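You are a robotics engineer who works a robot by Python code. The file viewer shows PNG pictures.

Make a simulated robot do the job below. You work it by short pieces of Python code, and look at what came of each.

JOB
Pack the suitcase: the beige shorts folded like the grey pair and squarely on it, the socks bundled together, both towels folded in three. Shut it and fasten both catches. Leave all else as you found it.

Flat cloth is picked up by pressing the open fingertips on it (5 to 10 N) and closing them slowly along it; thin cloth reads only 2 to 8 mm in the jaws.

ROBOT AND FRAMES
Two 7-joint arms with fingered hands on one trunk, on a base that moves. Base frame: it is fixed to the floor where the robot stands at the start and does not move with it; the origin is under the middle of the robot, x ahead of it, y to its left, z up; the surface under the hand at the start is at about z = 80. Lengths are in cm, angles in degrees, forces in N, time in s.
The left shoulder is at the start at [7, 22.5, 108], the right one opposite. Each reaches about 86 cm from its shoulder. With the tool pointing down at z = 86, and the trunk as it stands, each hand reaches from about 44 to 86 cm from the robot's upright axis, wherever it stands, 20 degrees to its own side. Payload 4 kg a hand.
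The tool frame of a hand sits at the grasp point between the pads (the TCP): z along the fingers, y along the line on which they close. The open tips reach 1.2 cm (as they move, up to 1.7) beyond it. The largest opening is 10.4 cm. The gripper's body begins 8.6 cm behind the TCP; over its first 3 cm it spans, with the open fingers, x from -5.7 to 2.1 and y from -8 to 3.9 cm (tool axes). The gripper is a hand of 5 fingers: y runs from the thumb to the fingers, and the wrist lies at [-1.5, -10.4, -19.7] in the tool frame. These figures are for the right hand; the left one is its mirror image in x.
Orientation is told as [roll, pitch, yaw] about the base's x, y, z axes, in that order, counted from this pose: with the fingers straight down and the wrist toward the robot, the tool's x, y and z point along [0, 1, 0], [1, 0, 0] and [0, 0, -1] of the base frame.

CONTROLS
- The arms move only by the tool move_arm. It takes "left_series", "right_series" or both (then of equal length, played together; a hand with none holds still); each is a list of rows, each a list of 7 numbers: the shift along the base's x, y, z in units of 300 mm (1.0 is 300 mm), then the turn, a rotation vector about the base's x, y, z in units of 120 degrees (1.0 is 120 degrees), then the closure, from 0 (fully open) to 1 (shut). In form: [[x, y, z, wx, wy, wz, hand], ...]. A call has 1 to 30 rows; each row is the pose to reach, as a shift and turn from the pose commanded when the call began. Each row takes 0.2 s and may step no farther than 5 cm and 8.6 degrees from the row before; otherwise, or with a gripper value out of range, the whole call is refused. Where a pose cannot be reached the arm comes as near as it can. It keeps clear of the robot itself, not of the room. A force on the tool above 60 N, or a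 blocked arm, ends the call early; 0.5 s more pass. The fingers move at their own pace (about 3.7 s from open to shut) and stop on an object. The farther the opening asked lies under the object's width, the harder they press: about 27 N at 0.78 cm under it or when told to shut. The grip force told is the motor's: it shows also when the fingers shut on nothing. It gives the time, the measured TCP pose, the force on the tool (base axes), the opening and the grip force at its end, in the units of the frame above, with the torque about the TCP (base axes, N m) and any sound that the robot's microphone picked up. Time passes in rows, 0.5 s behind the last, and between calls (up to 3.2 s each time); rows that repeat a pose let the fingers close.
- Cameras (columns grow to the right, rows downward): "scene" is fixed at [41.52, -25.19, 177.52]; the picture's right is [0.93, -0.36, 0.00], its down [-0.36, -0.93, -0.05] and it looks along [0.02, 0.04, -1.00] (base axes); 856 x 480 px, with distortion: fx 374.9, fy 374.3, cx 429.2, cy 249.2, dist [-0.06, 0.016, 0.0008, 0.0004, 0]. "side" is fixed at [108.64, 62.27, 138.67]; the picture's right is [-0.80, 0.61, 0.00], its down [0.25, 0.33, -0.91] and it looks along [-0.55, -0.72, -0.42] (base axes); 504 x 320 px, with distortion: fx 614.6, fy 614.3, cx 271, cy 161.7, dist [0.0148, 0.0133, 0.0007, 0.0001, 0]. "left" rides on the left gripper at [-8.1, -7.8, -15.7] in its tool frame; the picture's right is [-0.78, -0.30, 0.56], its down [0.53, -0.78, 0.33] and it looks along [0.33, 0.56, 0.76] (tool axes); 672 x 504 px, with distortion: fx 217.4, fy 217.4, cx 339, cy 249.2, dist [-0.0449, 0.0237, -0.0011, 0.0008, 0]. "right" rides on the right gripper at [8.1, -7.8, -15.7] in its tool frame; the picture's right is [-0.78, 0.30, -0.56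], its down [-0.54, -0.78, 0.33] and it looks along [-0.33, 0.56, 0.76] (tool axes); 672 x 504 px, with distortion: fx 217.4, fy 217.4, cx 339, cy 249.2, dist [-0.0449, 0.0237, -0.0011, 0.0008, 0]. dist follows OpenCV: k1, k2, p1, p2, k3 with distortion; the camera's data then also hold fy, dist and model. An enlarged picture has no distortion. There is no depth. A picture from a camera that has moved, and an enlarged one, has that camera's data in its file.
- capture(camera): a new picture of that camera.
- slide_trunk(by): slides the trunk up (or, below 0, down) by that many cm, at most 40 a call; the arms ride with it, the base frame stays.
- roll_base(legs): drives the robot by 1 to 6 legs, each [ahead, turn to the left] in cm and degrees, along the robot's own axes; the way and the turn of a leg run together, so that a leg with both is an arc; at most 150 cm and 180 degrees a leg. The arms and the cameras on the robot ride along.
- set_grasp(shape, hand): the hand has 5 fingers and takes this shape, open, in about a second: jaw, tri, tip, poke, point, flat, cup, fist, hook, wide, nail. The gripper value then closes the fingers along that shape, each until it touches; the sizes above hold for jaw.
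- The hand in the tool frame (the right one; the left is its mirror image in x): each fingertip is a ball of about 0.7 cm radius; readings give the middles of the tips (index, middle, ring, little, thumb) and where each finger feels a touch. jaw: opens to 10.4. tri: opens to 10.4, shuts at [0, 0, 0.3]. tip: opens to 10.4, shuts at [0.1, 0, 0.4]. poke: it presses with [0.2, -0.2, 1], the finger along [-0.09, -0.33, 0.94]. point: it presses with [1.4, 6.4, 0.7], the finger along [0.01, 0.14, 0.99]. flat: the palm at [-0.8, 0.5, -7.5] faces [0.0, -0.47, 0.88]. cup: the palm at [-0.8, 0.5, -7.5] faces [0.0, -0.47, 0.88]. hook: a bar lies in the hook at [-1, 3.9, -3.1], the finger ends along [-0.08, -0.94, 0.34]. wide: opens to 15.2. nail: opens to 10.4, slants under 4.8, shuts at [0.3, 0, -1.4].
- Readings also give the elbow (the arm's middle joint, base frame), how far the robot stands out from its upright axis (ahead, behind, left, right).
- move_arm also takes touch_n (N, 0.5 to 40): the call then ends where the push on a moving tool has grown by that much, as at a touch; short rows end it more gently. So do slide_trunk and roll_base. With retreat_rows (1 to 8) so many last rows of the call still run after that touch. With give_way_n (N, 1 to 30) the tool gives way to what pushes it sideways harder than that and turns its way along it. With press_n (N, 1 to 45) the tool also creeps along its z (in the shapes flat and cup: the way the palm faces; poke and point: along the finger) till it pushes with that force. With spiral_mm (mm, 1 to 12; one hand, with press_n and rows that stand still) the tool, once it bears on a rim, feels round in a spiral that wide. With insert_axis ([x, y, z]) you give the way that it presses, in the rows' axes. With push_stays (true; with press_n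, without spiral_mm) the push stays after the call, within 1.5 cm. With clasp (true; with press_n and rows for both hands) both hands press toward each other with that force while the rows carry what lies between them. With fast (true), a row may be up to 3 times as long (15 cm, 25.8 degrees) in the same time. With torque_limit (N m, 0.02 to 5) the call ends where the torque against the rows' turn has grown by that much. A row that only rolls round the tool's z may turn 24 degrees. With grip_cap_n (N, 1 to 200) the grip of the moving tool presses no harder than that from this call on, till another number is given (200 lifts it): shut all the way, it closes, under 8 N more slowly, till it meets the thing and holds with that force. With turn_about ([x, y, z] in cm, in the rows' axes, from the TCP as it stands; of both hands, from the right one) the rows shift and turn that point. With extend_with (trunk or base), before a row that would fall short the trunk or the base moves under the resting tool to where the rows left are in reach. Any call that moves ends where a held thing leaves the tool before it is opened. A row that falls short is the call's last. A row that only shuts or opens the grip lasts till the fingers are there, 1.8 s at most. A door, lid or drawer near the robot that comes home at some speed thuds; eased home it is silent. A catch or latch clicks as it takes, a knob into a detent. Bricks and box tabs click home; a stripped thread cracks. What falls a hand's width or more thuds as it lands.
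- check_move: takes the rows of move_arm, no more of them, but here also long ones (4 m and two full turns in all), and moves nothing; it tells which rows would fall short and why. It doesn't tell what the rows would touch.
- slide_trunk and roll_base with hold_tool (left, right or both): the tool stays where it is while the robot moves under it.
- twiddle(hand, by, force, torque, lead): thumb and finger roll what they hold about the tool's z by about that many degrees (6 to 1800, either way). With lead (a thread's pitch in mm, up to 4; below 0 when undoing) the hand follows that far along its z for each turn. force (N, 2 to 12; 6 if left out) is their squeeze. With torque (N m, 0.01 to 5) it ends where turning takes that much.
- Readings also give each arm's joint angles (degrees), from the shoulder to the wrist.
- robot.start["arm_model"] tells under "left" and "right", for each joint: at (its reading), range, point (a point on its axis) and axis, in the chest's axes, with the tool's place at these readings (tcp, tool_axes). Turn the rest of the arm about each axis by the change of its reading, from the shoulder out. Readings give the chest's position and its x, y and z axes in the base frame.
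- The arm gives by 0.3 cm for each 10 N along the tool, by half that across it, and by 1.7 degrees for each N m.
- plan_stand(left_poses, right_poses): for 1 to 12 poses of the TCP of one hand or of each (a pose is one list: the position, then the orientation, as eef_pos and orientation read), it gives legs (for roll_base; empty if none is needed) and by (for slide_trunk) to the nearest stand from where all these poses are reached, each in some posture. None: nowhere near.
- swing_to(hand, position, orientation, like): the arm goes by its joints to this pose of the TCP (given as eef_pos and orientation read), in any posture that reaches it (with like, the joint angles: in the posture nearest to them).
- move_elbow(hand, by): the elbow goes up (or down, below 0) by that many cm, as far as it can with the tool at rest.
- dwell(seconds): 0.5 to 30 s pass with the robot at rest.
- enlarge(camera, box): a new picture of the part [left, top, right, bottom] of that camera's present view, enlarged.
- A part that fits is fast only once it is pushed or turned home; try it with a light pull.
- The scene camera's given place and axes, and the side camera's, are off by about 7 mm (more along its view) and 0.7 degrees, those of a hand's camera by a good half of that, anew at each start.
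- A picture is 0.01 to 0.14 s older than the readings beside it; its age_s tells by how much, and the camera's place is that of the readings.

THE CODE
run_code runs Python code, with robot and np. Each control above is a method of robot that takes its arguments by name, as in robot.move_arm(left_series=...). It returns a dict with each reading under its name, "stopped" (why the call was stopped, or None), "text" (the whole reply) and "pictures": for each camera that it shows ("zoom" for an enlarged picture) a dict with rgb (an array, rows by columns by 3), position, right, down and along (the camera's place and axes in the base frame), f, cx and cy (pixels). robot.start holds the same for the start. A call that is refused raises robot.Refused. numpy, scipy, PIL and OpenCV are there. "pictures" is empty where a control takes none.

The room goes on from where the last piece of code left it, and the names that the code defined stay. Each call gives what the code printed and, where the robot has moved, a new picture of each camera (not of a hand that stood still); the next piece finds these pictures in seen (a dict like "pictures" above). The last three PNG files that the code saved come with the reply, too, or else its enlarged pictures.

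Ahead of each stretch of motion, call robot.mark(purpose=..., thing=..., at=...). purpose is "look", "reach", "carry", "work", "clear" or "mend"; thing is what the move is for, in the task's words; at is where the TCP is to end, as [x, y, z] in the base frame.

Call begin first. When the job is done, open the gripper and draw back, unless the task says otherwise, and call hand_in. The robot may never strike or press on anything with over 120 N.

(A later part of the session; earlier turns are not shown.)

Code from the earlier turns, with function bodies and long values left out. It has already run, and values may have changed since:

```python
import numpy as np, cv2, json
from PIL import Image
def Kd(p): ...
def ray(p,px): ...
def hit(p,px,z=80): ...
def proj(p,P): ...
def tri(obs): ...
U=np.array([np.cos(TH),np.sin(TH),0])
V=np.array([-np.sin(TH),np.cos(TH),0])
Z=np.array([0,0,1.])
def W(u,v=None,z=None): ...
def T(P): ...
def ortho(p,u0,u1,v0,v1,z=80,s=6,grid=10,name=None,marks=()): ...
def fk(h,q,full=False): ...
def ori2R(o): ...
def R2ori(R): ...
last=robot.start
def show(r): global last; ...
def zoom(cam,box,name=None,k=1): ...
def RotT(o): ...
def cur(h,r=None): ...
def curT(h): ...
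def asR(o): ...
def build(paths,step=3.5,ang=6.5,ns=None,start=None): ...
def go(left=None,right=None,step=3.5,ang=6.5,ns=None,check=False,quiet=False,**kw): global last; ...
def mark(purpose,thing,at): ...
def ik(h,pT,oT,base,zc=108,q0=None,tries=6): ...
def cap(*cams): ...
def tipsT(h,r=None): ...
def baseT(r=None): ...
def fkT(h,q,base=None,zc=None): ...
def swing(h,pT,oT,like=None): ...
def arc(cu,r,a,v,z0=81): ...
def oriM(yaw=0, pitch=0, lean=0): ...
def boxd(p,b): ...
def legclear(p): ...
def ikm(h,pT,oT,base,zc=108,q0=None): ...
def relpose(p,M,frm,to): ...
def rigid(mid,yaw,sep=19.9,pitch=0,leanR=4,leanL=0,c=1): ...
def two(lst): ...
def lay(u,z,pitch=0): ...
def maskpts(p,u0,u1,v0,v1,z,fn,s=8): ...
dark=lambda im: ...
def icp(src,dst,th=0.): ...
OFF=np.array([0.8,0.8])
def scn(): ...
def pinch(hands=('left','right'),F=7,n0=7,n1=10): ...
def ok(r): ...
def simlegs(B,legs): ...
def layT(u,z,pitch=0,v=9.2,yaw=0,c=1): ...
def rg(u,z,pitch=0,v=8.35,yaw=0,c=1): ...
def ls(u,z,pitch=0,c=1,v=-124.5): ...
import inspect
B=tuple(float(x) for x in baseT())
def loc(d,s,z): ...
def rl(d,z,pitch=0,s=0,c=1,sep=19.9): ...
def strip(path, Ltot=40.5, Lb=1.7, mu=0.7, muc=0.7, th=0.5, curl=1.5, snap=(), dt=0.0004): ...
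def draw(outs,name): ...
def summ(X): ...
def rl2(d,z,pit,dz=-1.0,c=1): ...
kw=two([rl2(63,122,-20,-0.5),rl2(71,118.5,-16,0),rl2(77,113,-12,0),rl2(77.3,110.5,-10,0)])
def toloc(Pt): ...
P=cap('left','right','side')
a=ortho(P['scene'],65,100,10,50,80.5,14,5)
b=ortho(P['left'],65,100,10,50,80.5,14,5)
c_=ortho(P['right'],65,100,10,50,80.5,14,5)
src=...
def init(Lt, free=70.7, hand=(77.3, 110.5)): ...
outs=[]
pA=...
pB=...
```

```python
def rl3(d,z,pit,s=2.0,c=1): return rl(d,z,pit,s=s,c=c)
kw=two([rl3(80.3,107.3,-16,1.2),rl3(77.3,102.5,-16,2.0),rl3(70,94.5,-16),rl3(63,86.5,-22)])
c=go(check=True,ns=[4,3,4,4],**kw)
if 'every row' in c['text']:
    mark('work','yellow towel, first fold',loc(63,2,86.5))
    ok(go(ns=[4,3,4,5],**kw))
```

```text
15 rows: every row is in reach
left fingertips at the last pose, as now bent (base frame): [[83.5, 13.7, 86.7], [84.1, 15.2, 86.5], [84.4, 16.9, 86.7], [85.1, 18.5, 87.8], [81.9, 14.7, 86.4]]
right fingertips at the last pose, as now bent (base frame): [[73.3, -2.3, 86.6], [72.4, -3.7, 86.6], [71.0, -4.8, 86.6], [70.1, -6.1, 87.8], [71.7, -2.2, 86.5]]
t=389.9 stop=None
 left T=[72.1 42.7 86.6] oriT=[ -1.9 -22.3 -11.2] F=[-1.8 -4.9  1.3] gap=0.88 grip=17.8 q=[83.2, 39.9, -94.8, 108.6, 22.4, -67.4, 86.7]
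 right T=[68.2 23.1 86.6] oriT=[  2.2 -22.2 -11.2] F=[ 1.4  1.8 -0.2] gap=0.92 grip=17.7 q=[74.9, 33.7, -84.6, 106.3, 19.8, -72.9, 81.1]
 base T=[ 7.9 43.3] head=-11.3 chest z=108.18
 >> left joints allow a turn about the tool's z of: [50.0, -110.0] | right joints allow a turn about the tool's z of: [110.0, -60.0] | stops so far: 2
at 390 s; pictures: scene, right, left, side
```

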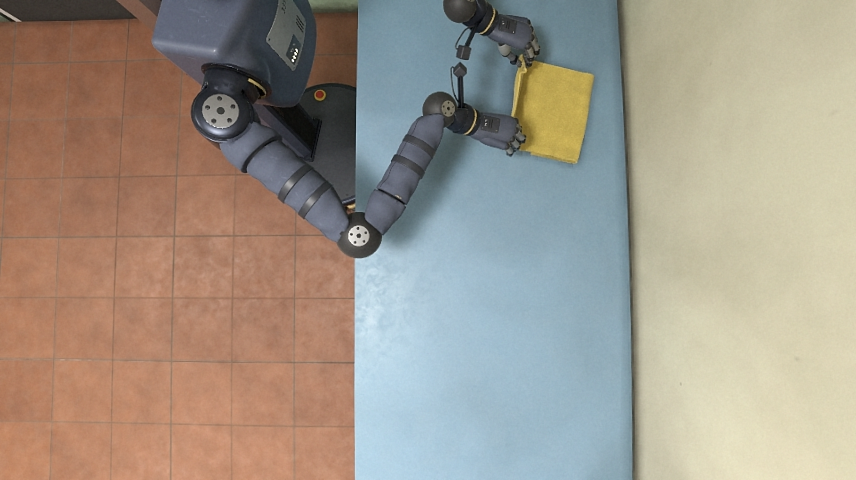

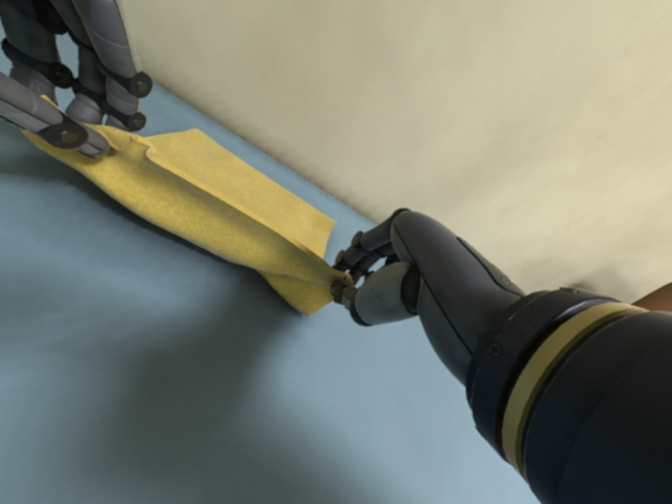

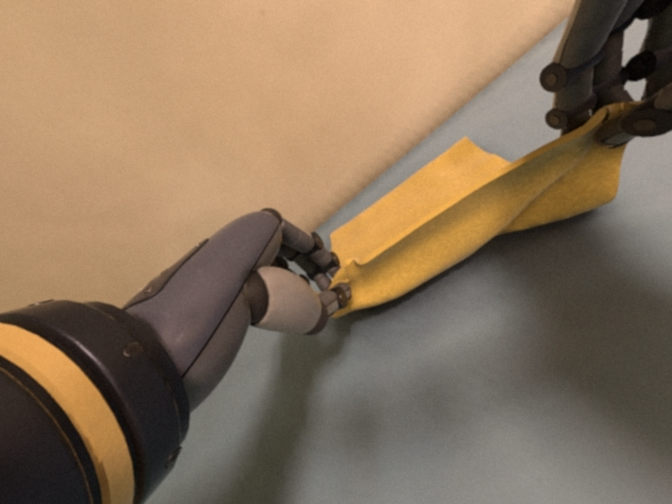

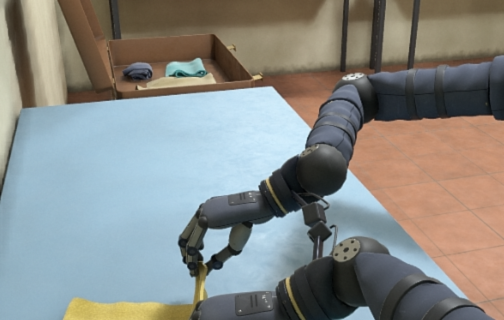

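```python
def zsc(box,name=None):
    z=zoom('scene',box,name);z['position']=z['position']+W(OFF[0],OFF[1],0);return z
def orthoL(p,d0,d1,s0,s1,z=80.5,s=16,grid=5,name=None,marks=()):
    ds=np.arange(d0,d1,1/s);ss=np.arange(s1,s0,-1/s);dd,sv=np.meshgrid(ds,ss);a=np.radians(B[2])
    uu=B[0]+dd*np.cos(a)-sv*np.sin(a);vv=B[1]+dd*np.sin(a)+sv*np.cos(a)
    Pw=uu.reshape(-1,1)*U+vv.reshape(-1,1)*V+z*Z
    px=proj(p,Pw).astype(np.float32).reshape(len(ss),len(ds),2)
    im=cv2.remap(np.ascontiguousarray(p['rgb']),px[...,0],px[...,1],cv2.INTER_CUBIC);ov=im.copy()
    for u in np.arange(np.ceil(d0/grid)*grid,d1,grid): x=int(round((u-d0)*s));cv2.line(ov,(x,0),(x,im.shape[0]),(255,255,255),1)
    for v in np.arange(np.ceil(s0/grid)*grid,s1,grid): y=int(round((s1-v)*s));cv2.line(ov,(0,y),(im.shape[1],y),(255,255,255),1)
    im=cv2.addWeighted(im,0.72,ov,0.28,0)
    for u in np.arange(np.ceil(d0/grid)*grid,d1,grid): cv2.putText(im,'%g'%u,(int(round((u-d0)*s))+2,12),0,0.4,(255,0,0),1)
    for v in np.arange(np.ceil(s0/grid)*grid,s1,grid): cv2.putText(im,'%g'%v,(2,int(round((s1-v)*s))-2),0,0.4,(255,0,0),1)
    for m in marks: cv2.circle(im,(int(round((m[0]-d0)*s)),int(round((s1-m[1])*s))),3,(255,0,0),-1)
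    if name: Image.fromarray(im).save(name)
    return im
z=zsc([430,40,660,175],'zs.png')
orthoL(z,52,92,-15,22,81,18,5,'o1.png')
```

```text
at 390 s; pictures: zs.png, o1.png
```

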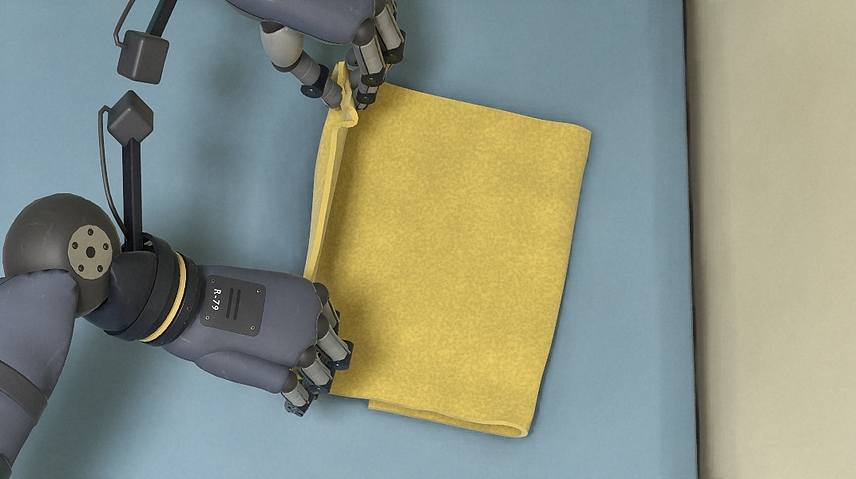

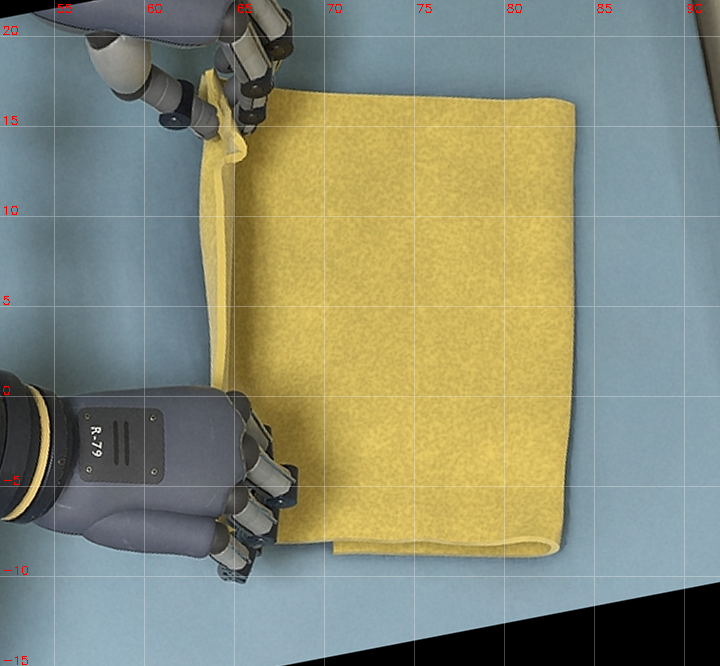

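```python
mark('work','yellow towel, first fold',loc(58.2,2,82.7))
ok(go(ns=[3,3],**two([rl3(60.0,84.3,-24),rl3(58.2,82.7,-25)])))
mark('clear','yellow towel',loc(55,2.5,87))
ok(go(ns=[7,3,3],**two([rl3(57.4,82.8,-25,c=0.6),rl3(55.2,83.6,-22,c=0.55),rl3(56,88,-10,s=2.6,c=0.4)])))
```

```text
t=391.6 stop=None
 left T=[67.3 43.6 82.7] oriT=[ -2.1 -24.6 -11.2] F=[-1.4 -3.9  0.6] gap=0.88 grip=17.7 q=[76.3, 42.6, -96.9, 117.6, 10.2, -72.6, 93.7]
 right T=[63.5 24.  82.7] oriT=[  2.6 -24.6 -11.5] F=[2.4 2.4 0.2] gap=0.88 grip=18.2 q=[69.1, 36.2, -88.4, 115.1, 8.6, -77.2, 88.7]
 base T=[ 7.9 43.3] head=-11.3 chest z=108.17
 >> left joints allow a turn about the tool's z of: [70.0, -90.0] | right joints allow a turn about the tool's z of: [90.0, -80.0] | stops so far: 2
t=394.8 stop=None
 left T=[65.3 44.8 87.9] oriT=[ -2.  -10.2 -11.2] F=[-1.  -1.   0.1] gap=5.96 grip=0.1 q=[86.4, 44.3, -91.8, 118.4, 39.5, -75.3, 82.3]
 right T=[61.3 25.1 87.9] oriT=[  2.3  -9.9 -11. ] F=[-0.2 -0.1  0.2] gap=6.12 grip=0.0 q=[77.1, 34.8, -80.8, 115.2, 35.5, -84.0, 79.2]
 base T=[ 7.9 43.3] head=-11.3 chest z=108.57
 >> left joints allow a turn about the tool's z of: [230.0, -100.0] | right joints allow a turn about the tool's z of: [100.0, -230.0] | stops so far: 2
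at 395 s; pictures: scene, right, left, side
```

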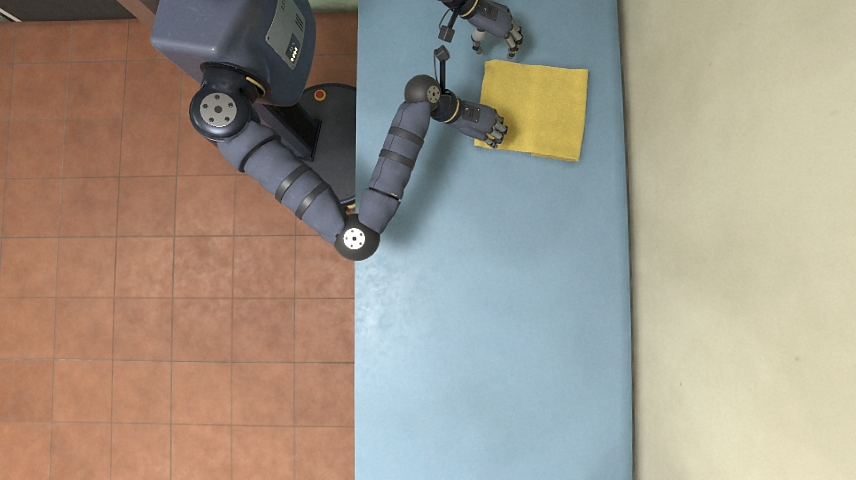

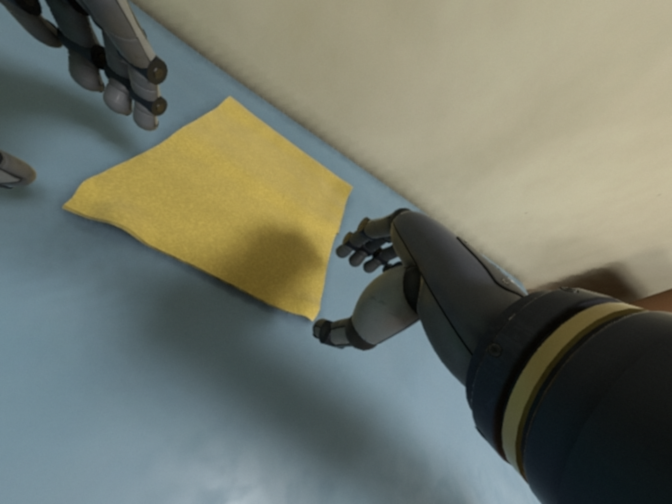

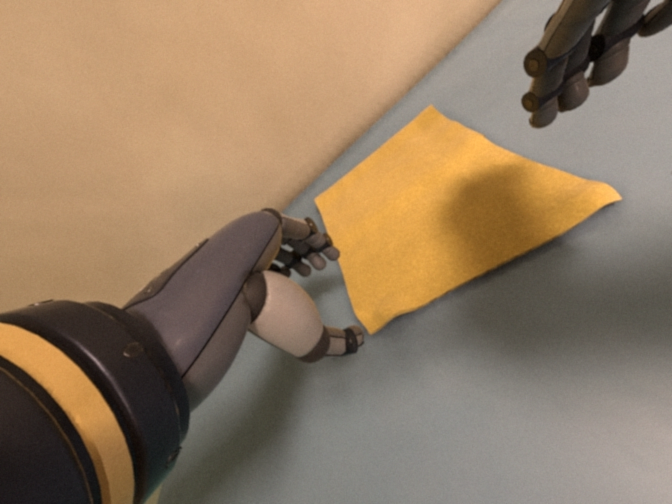

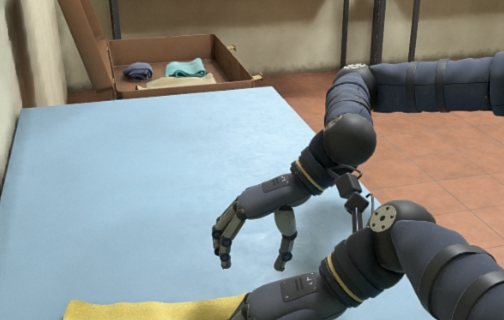

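```python
z=zsc([430,40,660,175],'zs.png')
orthoL(z,50,90,-15,22,80.7,18,5,'o1.png')
zr=zoom('right',[40,80,380,335],'zr.png')
```

```text
at 395 s; pictures: zs.png, o1.png, zr.png
```

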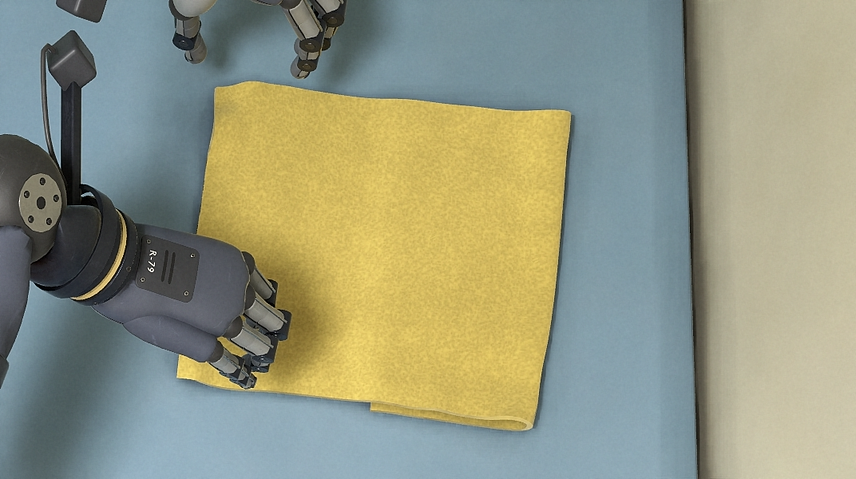

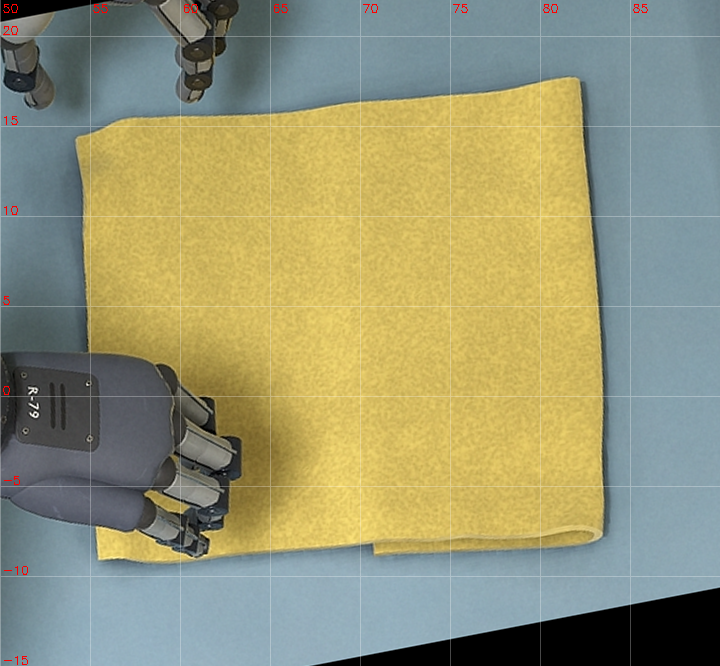

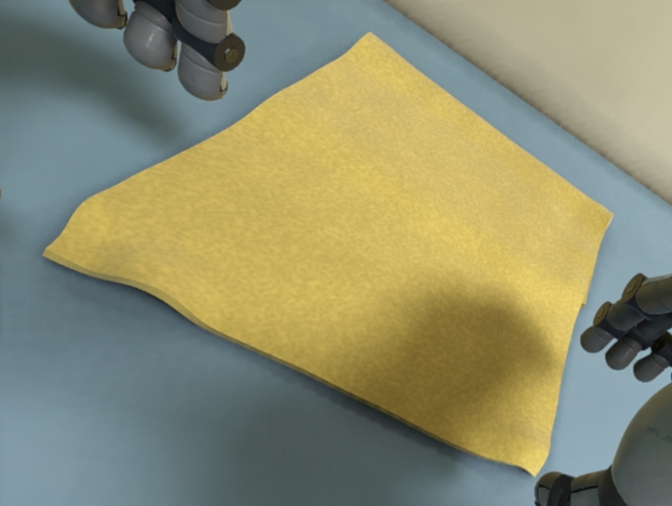

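```python
YW=B[2]+3.0
def ry(d,z,pit,s=3.9,c=1): return rigid(loc(d,s,z),YW,pitch=pit,c=c,leanL=-2,leanR=2.3)
kw=two([ry(65.5,87,-6,3.6,c=0.25),ry(69.5,84.6,-4,c=0.25),ry(69.5,82.8,-4,c=0.25)])
c=go(check=True,ns=[4,3,2],**kw)
if 'every row' in c['text']:
    mark('reach','yellow towel, line of the second fold',loc(69.5,3.9,82.8))
    ok(go(ns=[4,3,2],**kw))
    for h in ('left','right'): print(h,[toloc(t).round(1).tolist() for t in tipsT(h)])
```

```text
9 rows: every row is in reach
left fingertips at the last pose, as now bent (base frame): [[91.5, 11.0, 82.7], [92.3, 12.5, 82.6], [93.1, 14.0, 82.9], [93.9, 15.3, 84.1], [85.0, 15.2, 82.2]]
right fingertips at the last pose, as now bent (base frame): [[82.5, -5.4, 82.7], [81.7, -6.9, 82.6], [81.0, -8.4, 83.0], [80.2, -9.8, 84.1], [75.5, -2.3, 82.2]]
t=397.1 stop=None
 left T=[78.2 43.3 82.8] oriT=[-2.2 -4.1 -8.3] F=[-0.5 -1.3  1.3] gap=7.56 grip=0.0 q=[83.4, 31.5, -91.1, 81.8, 49.3, -61.2, 65.5]
 right T=[75.4 23.6 82.8] oriT=[ 2.2 -4.3 -8.2] F=[ 0.6 -1.  -0.3] gap=7.84 grip=0.0 q=[77.0, 20.7, -80.4, 74.1, 44.8, -63.9, 57.0]
 base T=[ 7.9 43.3] head=-11.3 chest z=108.11
 >> left joints allow a turn about the tool's z of: [100.0, -90.0] | right joints allow a turn about the tool's z of: [80.0, -80.0] | stops so far: 2
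left [[73.5, 13.5, 82.7], [73.5, 15.2, 82.7], [73.4, 16.8, 83.0], [73.2, 18.3, 84.3], [64.3, 13.6, 82.1]]
right [[74.5, -5.2, 82.7], [74.7, -6.9, 82.6], [74.8, -8.6, 83.0], [74.9, -10.2, 84.4], [65.4, -6.3, 82.1]]
at 397 s; pictures: scene, right, left, side
```

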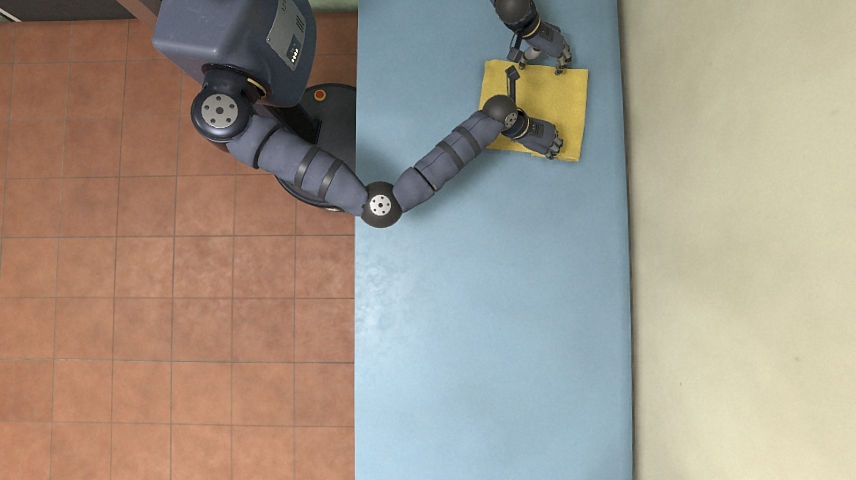

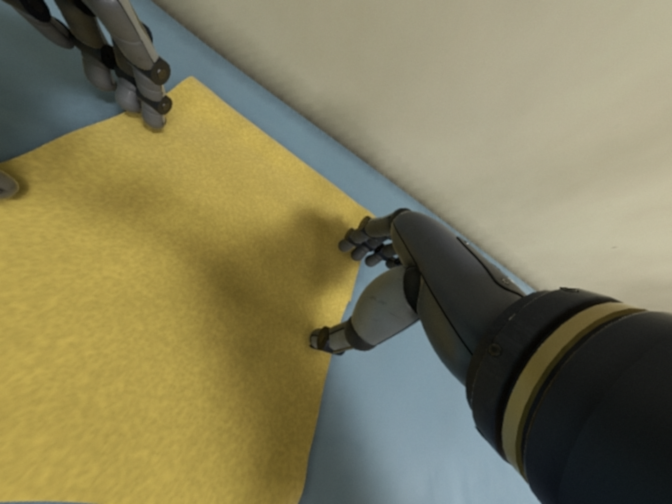

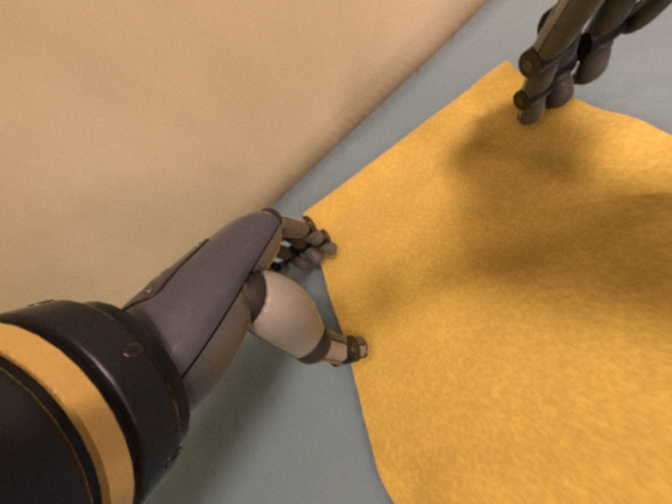

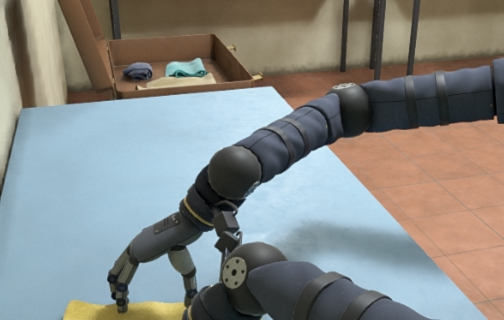

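```python
P=cap('left','right')
mk=[toloc(t)[:2] for h in ('left','right') for t in tipsT(h)]
a=orthoL(P['left'],52,88,-14,22,80.8,16,5,marks=mk);b=orthoL(P['right'],52,88,-14,22,80.8,16,5,marks=mk)
Image.fromarray(np.hstack([a,b])).save('o1.png')
```

```text
at 397 s; pictures: o1.png
```

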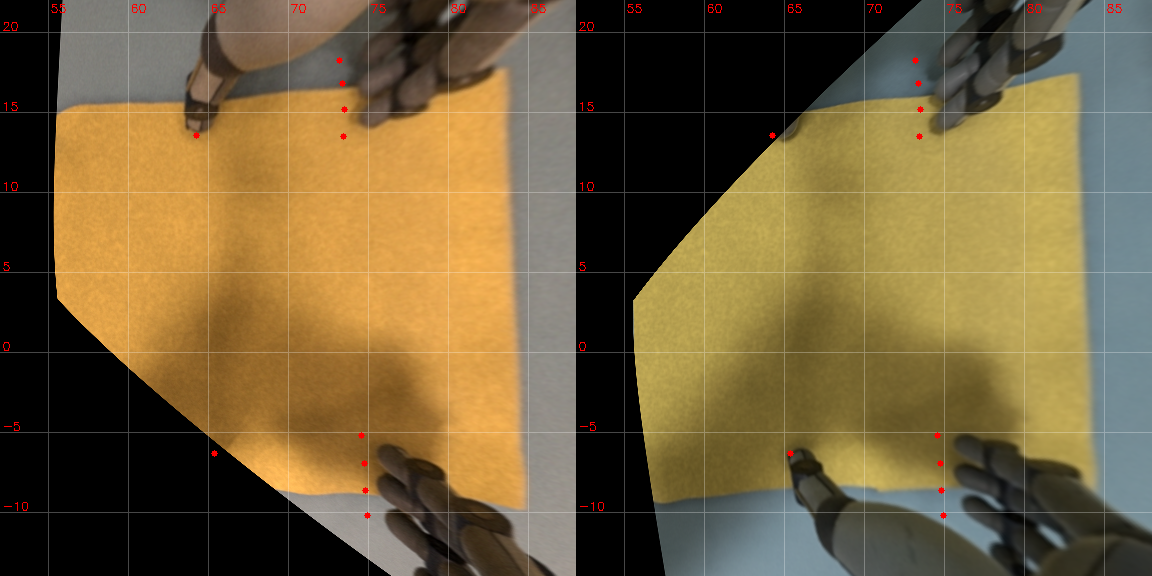

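```python
mark('reach','yellow towel, line of the second fold',loc(69.5,3.9,81.4))
seg=[(None,None,None),(None,None,1.0),(None,None,1.0)]
ok(go(left=seg,right=seg,ns=[7,16,2],press_n=8,grip_cap_n=20))
```

```text
t=409.6 stop=None
 left T=[78.4 43.2 81.5] oriT=[-2.  -4.6 -8.4] F=[-0.  -1.7  8.7] gap=1.52 grip=19.7 q=[81.6, 30.8, -91.0, 80.6, 47.4, -60.0, 65.9]
 right T=[75.6 23.7 81.4] oriT=[ 2.3 -5.1 -8.2] F=[ 1.4 -1.7  8.5] gap=1.56 grip=20.1 q=[75.2, 20.1, -80.3, 72.9, 42.7, -62.2, 57.3]
 base T=[ 7.9 43.3] head=-11.3 chest z=108.12
 >> left joints allow a turn about the tool's z of: [100.0, -90.0] | right joints allow a turn about the tool's z of: [80.0, -80.0] | stops so far: 2
at 410 s; pictures: scene, right, left, side
```

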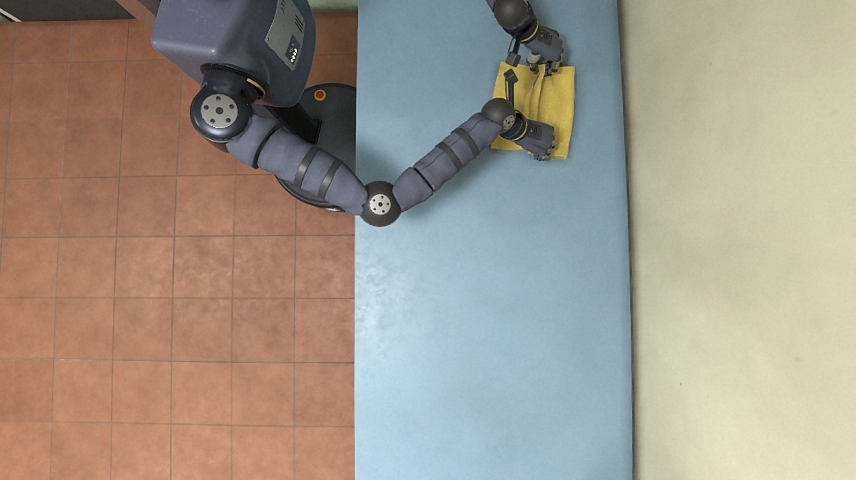

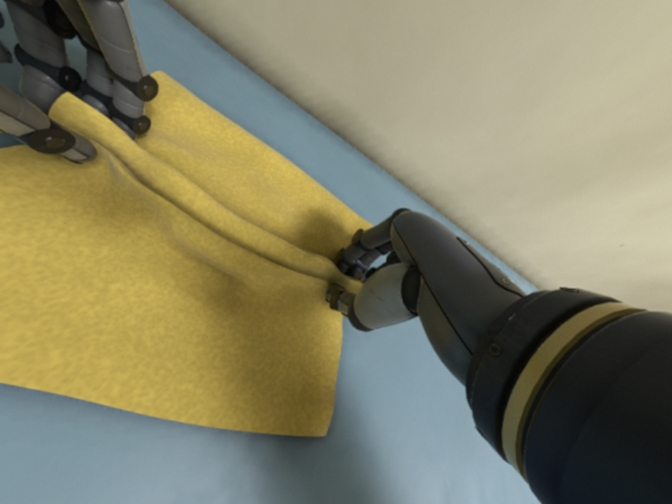

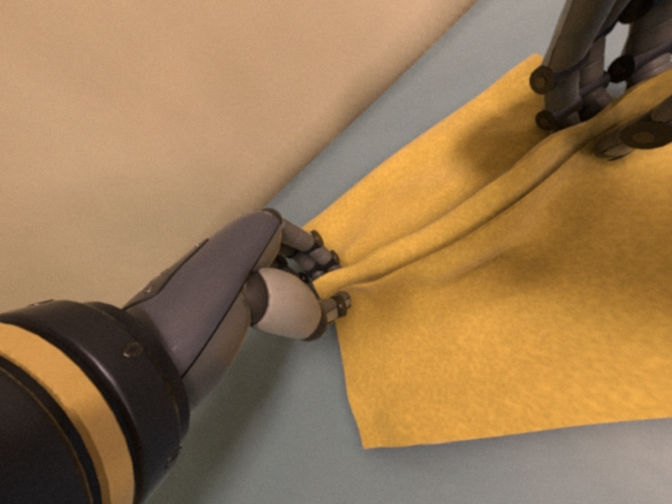

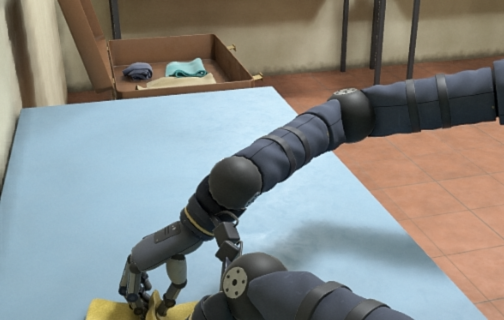

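```python
z=zsc([480,120,590,180],'zs.png');z2=zoom('side',[70,260,210,320],'z2.png');z3=zsc([490,40,590,100],'z3.png')
```

```text
at 410 s; pictures: zs.png, z2.png, z3.png
```

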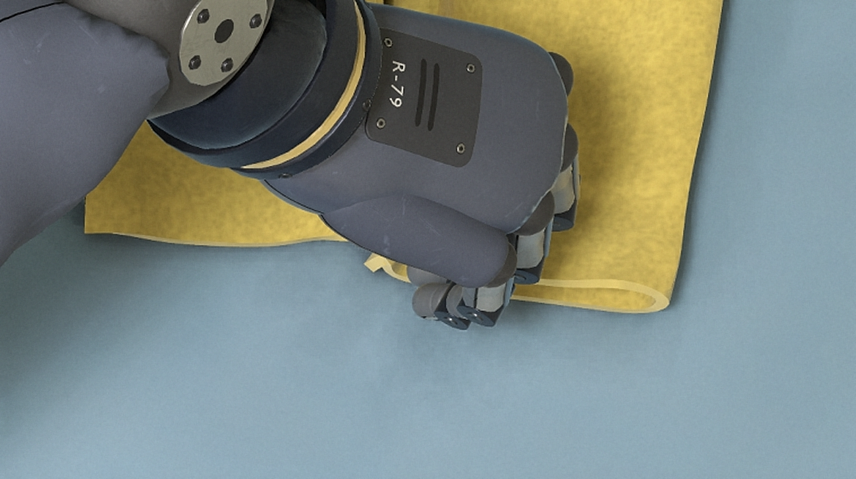

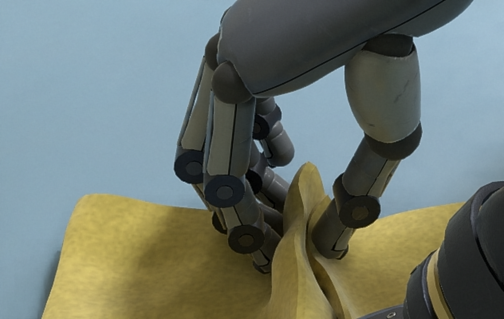

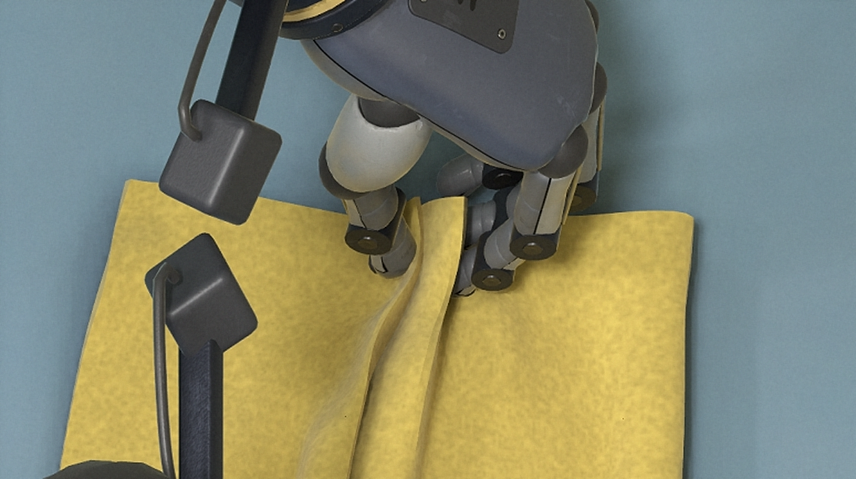

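```python
kw=two([ry(69.5,84.0,-4),ry(68.5,91,-3),rigid(loc(65,2.5,98),B[2]+1.5,pitch=-2,c=1,leanL=-2,leanR=2.3),rl(61,101,-2)])
c=go(check=True,ns=[3,4,3,3],**kw)
if 'every row' in c['text']:
    mark('work','yellow towel, second fold',loc(61,0,101))
    ok(go(ns=[3,5,4,3],**kw))
```

```text
13 rows: every row is in reach
left fingertips at the last pose, as now bent (base frame): [[80.6, 13.0, 100.1], [81.5, 14.4, 100.0], [82.0, 16.1, 100.2], [82.9, 17.4, 101.4], [78.9, 14.6, 100.2]]
right fingertips at the last pose, as now bent (base frame): [[70.7, -2.9, 100.0], [69.9, -4.4, 100.0], [68.7, -5.7, 100.1], [68.0, -7.0, 101.3], [68.5, -2.2, 100.2]]
t=413.1 stop=None
 left T=[ 69.6  41.1 100.4] oriT=[ -2.   -1.5 -10.9] F=[-0.7 -0.7  0.6] gap=1.0 grip=19.3 q=[98.6, 32.9, -82.3, 96.4, 64.7, -82.9, 64.8]
 right T=[ 65.7  21.5 100.3] oriT=[  2.3  -1.2 -11.1] F=[ 1.  -1.5 -0.9] gap=1.24 grip=19.8 q=[89.8, 31.2, -70.4, 96.1, 58.9, -89.3, 60.1]
 base T=[ 7.9 43.3] head=-11.3 chest z=108.76
 >> left joints allow a turn about the tool's z of: [130.0, -120.0] | right joints allow a turn about the tool's z of: [120.0, -130.0] | stops so far: 2
at 413 s; pictures: scene, right, left, side
```

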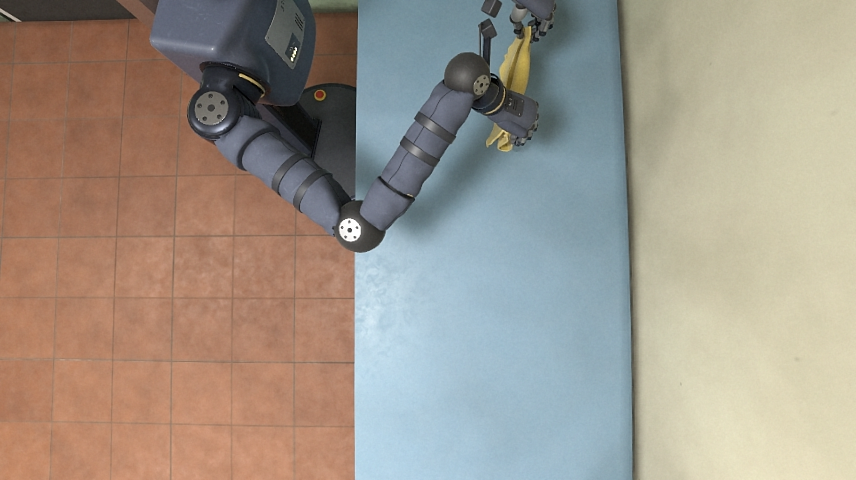

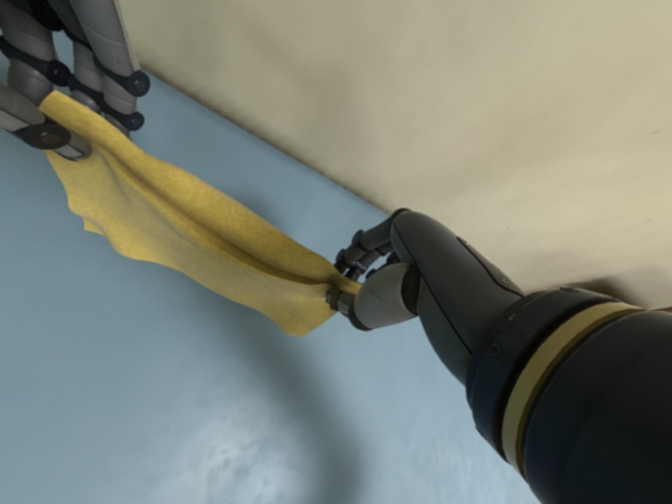

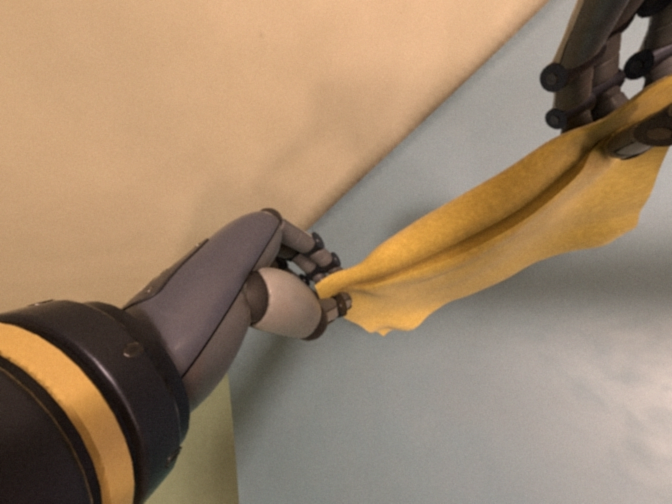

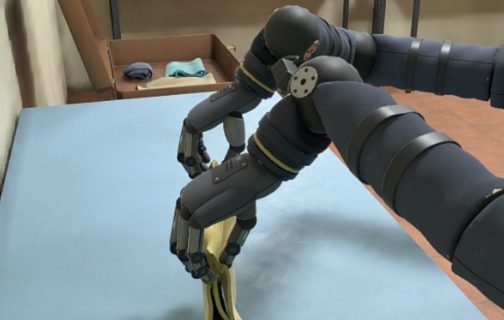

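```python
z=zsc([450,90,570,165],'zs.png');z2=zoom('side',[160,230,300,320],'z2.png');z3=zoom('right',[20,80,360,345],'z3.png')
```

```text
at 417 s; pictures: zs.png, z2.png, z3.png
```

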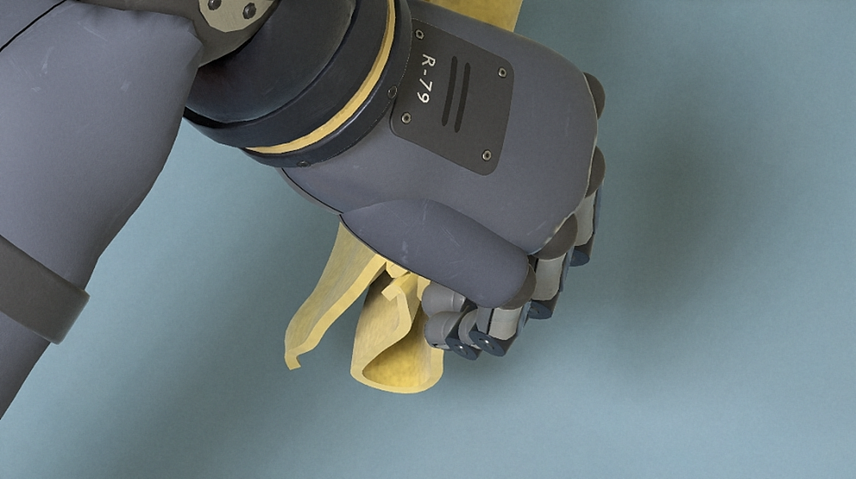

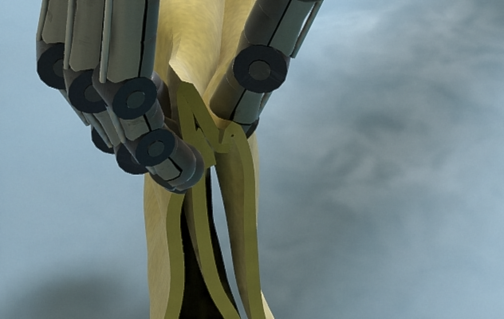

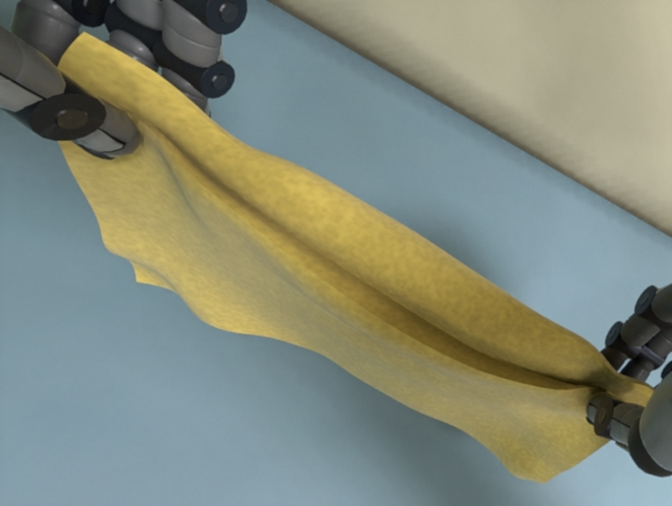

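```python
B0=tuple(float(x) for x in baseT())
legs=[[0,-85.7],[149,0],[12,97]]
print(simlegs(B0,legs)[-1] if isinstance(simlegs(B0,legs),(list,np.ndarray)) else simlegs(B0,legs))
print([l for l in last['text'].split('\n') if 'stands out' in l])
```

```text
((np.float64(-3.2), np.float64(-112.6), -0.0), np.float64(9.6))
['stands out: [66.0, 27.0, 46.0, 46.0]']
at 417 s; pictures: none, as the robot has not moved
```

```python
mark('carry','yellow towel, to the suitcase',(56,-113,100))
ok(show(robot.roll_base(legs=[[0,-85.9],[149,0]])))
b=tuple(float(x) for x in baseT());print(b)
best=min(((np.hypot(simlegs(b,[[d,-b[2]]])[0][0]+5.0,0.4*(simlegs(b,[[d,-b[2]]])[0][1]+113)),d) for d in np.arange(0,25,0.5)))
print(best,simlegs(b,[[best[1],-b[2]]]))
if best[0]<4: ok(show(robot.roll_base(legs=[[float(best[1]),-b[2]]])))
```

```text
t=428.0 stop=None
 left T=[ -11.8 -164.1  100.2] oriT=[ -2.1  -1.3 -98.3] F=[-3.   0.6 -0.2] gap=0.48 grip=20.0 q=[98.4, 32.9, -82.1, 96.3, 64.9, -82.5, 64.1]
 right T=[ -31.5 -161.3  100.3] oriT=[  2.3  -1.  -98.4] F=[ 0.4 -1.7 -0.5] gap=0.88 grip=19.8 q=[89.9, 31.0, -70.4, 96.0, 58.8, -89.6, 60.5]
 base T=[ -12.6 -101.9] head=-98.1 chest z=108.76
(-12.643049989688805, -101.92985130450367, -98.1)
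(np.float64(0.8440379138403686), np.float64(14.0)) ((np.float64(-4.5), np.float64(-111.3), -0.0), np.float64(19.5))
t=433.1 stop=None
 left T=[  56.7 -103.3  100.3] oriT=[-2.1 -1.3 -1.5] F=[ 1.3 -1.5 -0.2] gap=0.32 grip=20.1 q=[98.3, 32.9, -82.0, 96.2, 65.0, -82.5, 63.9]
 right T=[  56.2 -123.2  100.3] oriT=[ 2.3 -1.  -1.5] F=[-0.4  0.1 -0.2] gap=0.8 grip=20.4 q=[89.8, 31.0, -70.3, 96.0, 58.7, -89.7, 60.5]
 base T=[  -4.6 -112.3] head=-1.4 chest z=108.76
at 433 s; pictures: scene, right, left, side
```

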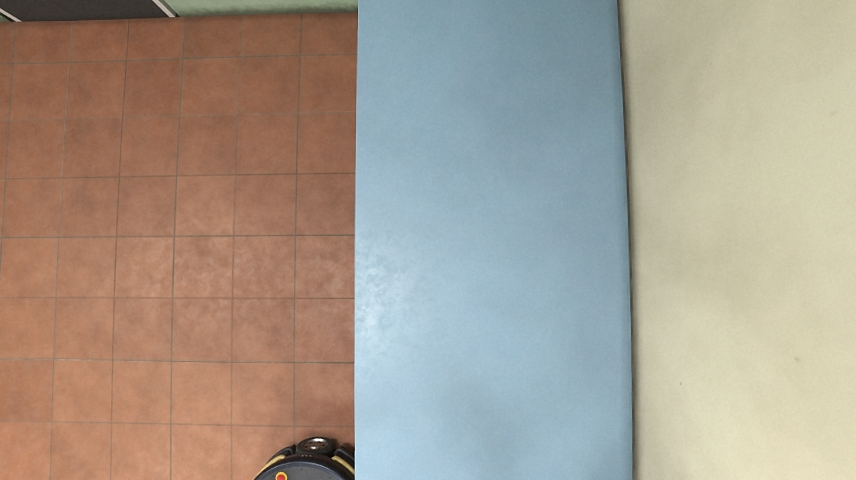

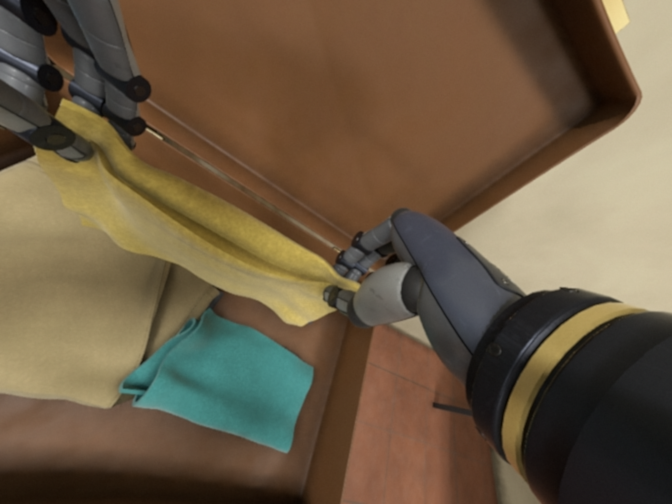

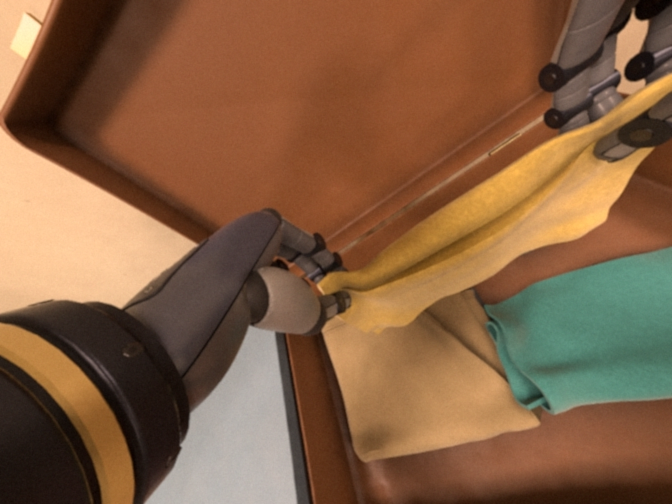

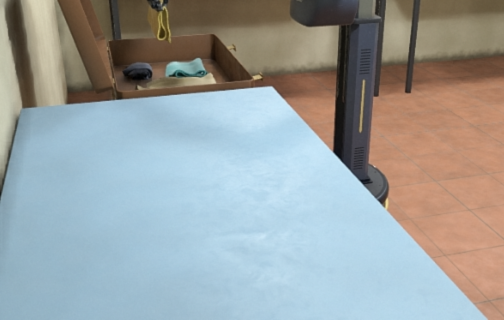

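```python
PS=dict(seen)
z2=zoom('side',[110,0,220,90],'z2.png')
a=ortho(PS['left'],28,78,-146,-96,73,12,5);b=ortho(PS['right'],28,78,-146,-96,73,12,5)
Image.fromarray(np.hstack([a,b])).save('o1.png')
```

```text
at 436 s; pictures: z2.png, o1.png
```

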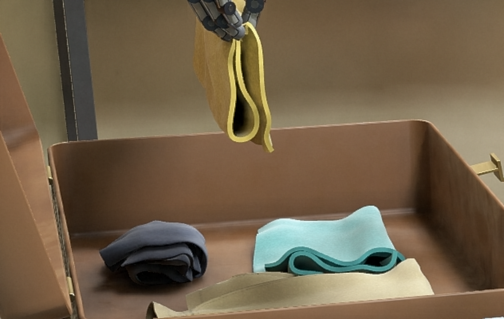

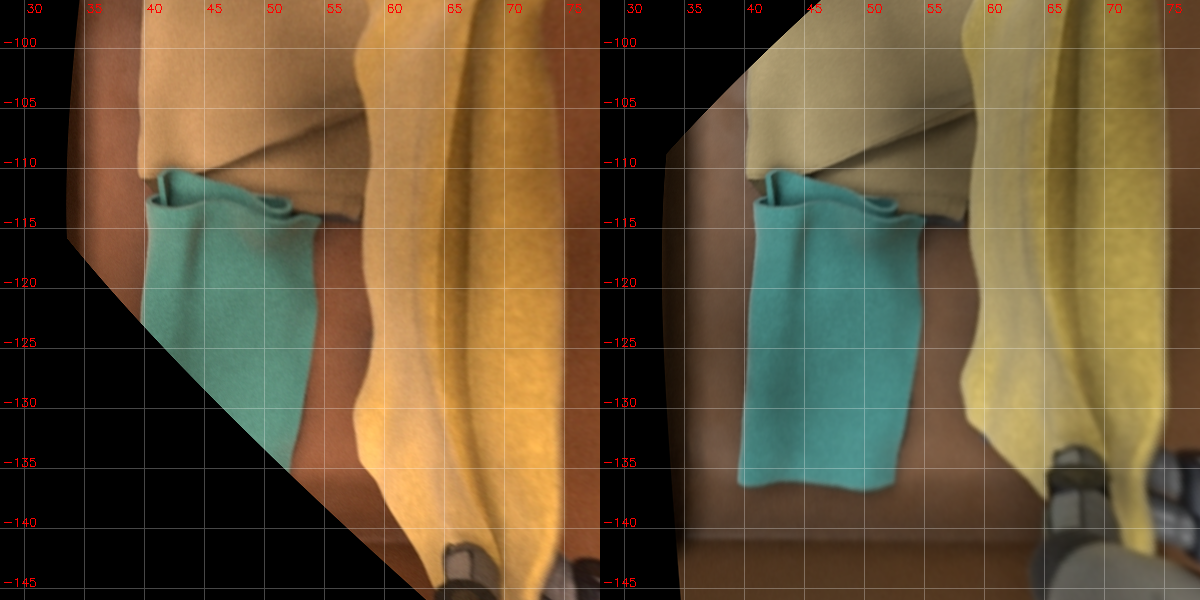

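```python
seq=[ls(56.5,95,-6,v=-121.5),ls(55.8,89.5,-11),ls(55.0,85.8,-14),ls(52.5,83.5,-14),ls(47.5,80.1,-10),ls(44.4,78.3,-5),ls(43.4,77.4,-3)]
kw=two(seq);ns=[4,3,2,3,4,3,2]
c=go(check=True,ns=ns,**kw)
if 'every row' in c['text']:
    mark('carry','yellow towel, onto the green towel',(43.4,-124.5,77.4))
    ok(go(ns=ns,**kw))
    z2=zoom('side',[110,20,260,110],'z2.png')
```

```text
21 rows: every row is in reach
left fingertips at the last pose, as now bent (base frame): [[1.8, -123.7, 77.0], [2.2, -121.9, 77.0], [2.1, -120.0, 77.3], [2.8, -118.6, 78.5], [-0.1, -122.3, 77.1]]
right fingertips at the last pose, as now bent (base frame): [[-4.8, -141.1, 77.1], [-5.3, -142.6, 77.0], [-6.5, -144.0, 77.3], [-6.9, -145.5, 78.5], [-6.9, -140.5, 77.2]]
t=440.2 stop=None
 left T=[  43.4 -114.6   77.4] oriT=[-1.9 -3.1 -0. ] F=[-0.7 -1.6  0.6] gap=0.32 grip=20.3 q=[76.7, 18.3, -99.3, 112.6, 33.1, -87.8, 101.7]
 right T=[  43.4 -134.5   77.4] oriT=[ 2.4 -3.3 -0.2] F=[-0.4 -0.4 -0.2] gap=0.72 grip=20.1 q=[58.1, 62.4, -79.0, 126.5, 30.5, -66.7, 73.1]
 base T=[  -4.6 -112.3] head=-1.4 chest z=108.7
 >> left joints allow a turn about the tool's z of: [70.0, -90.0] | right joints allow a turn about the tool's z of: [100.0, -230.0] | stops so far: 2
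at 440 s; pictures: scene, right, left, side, z2.png
```

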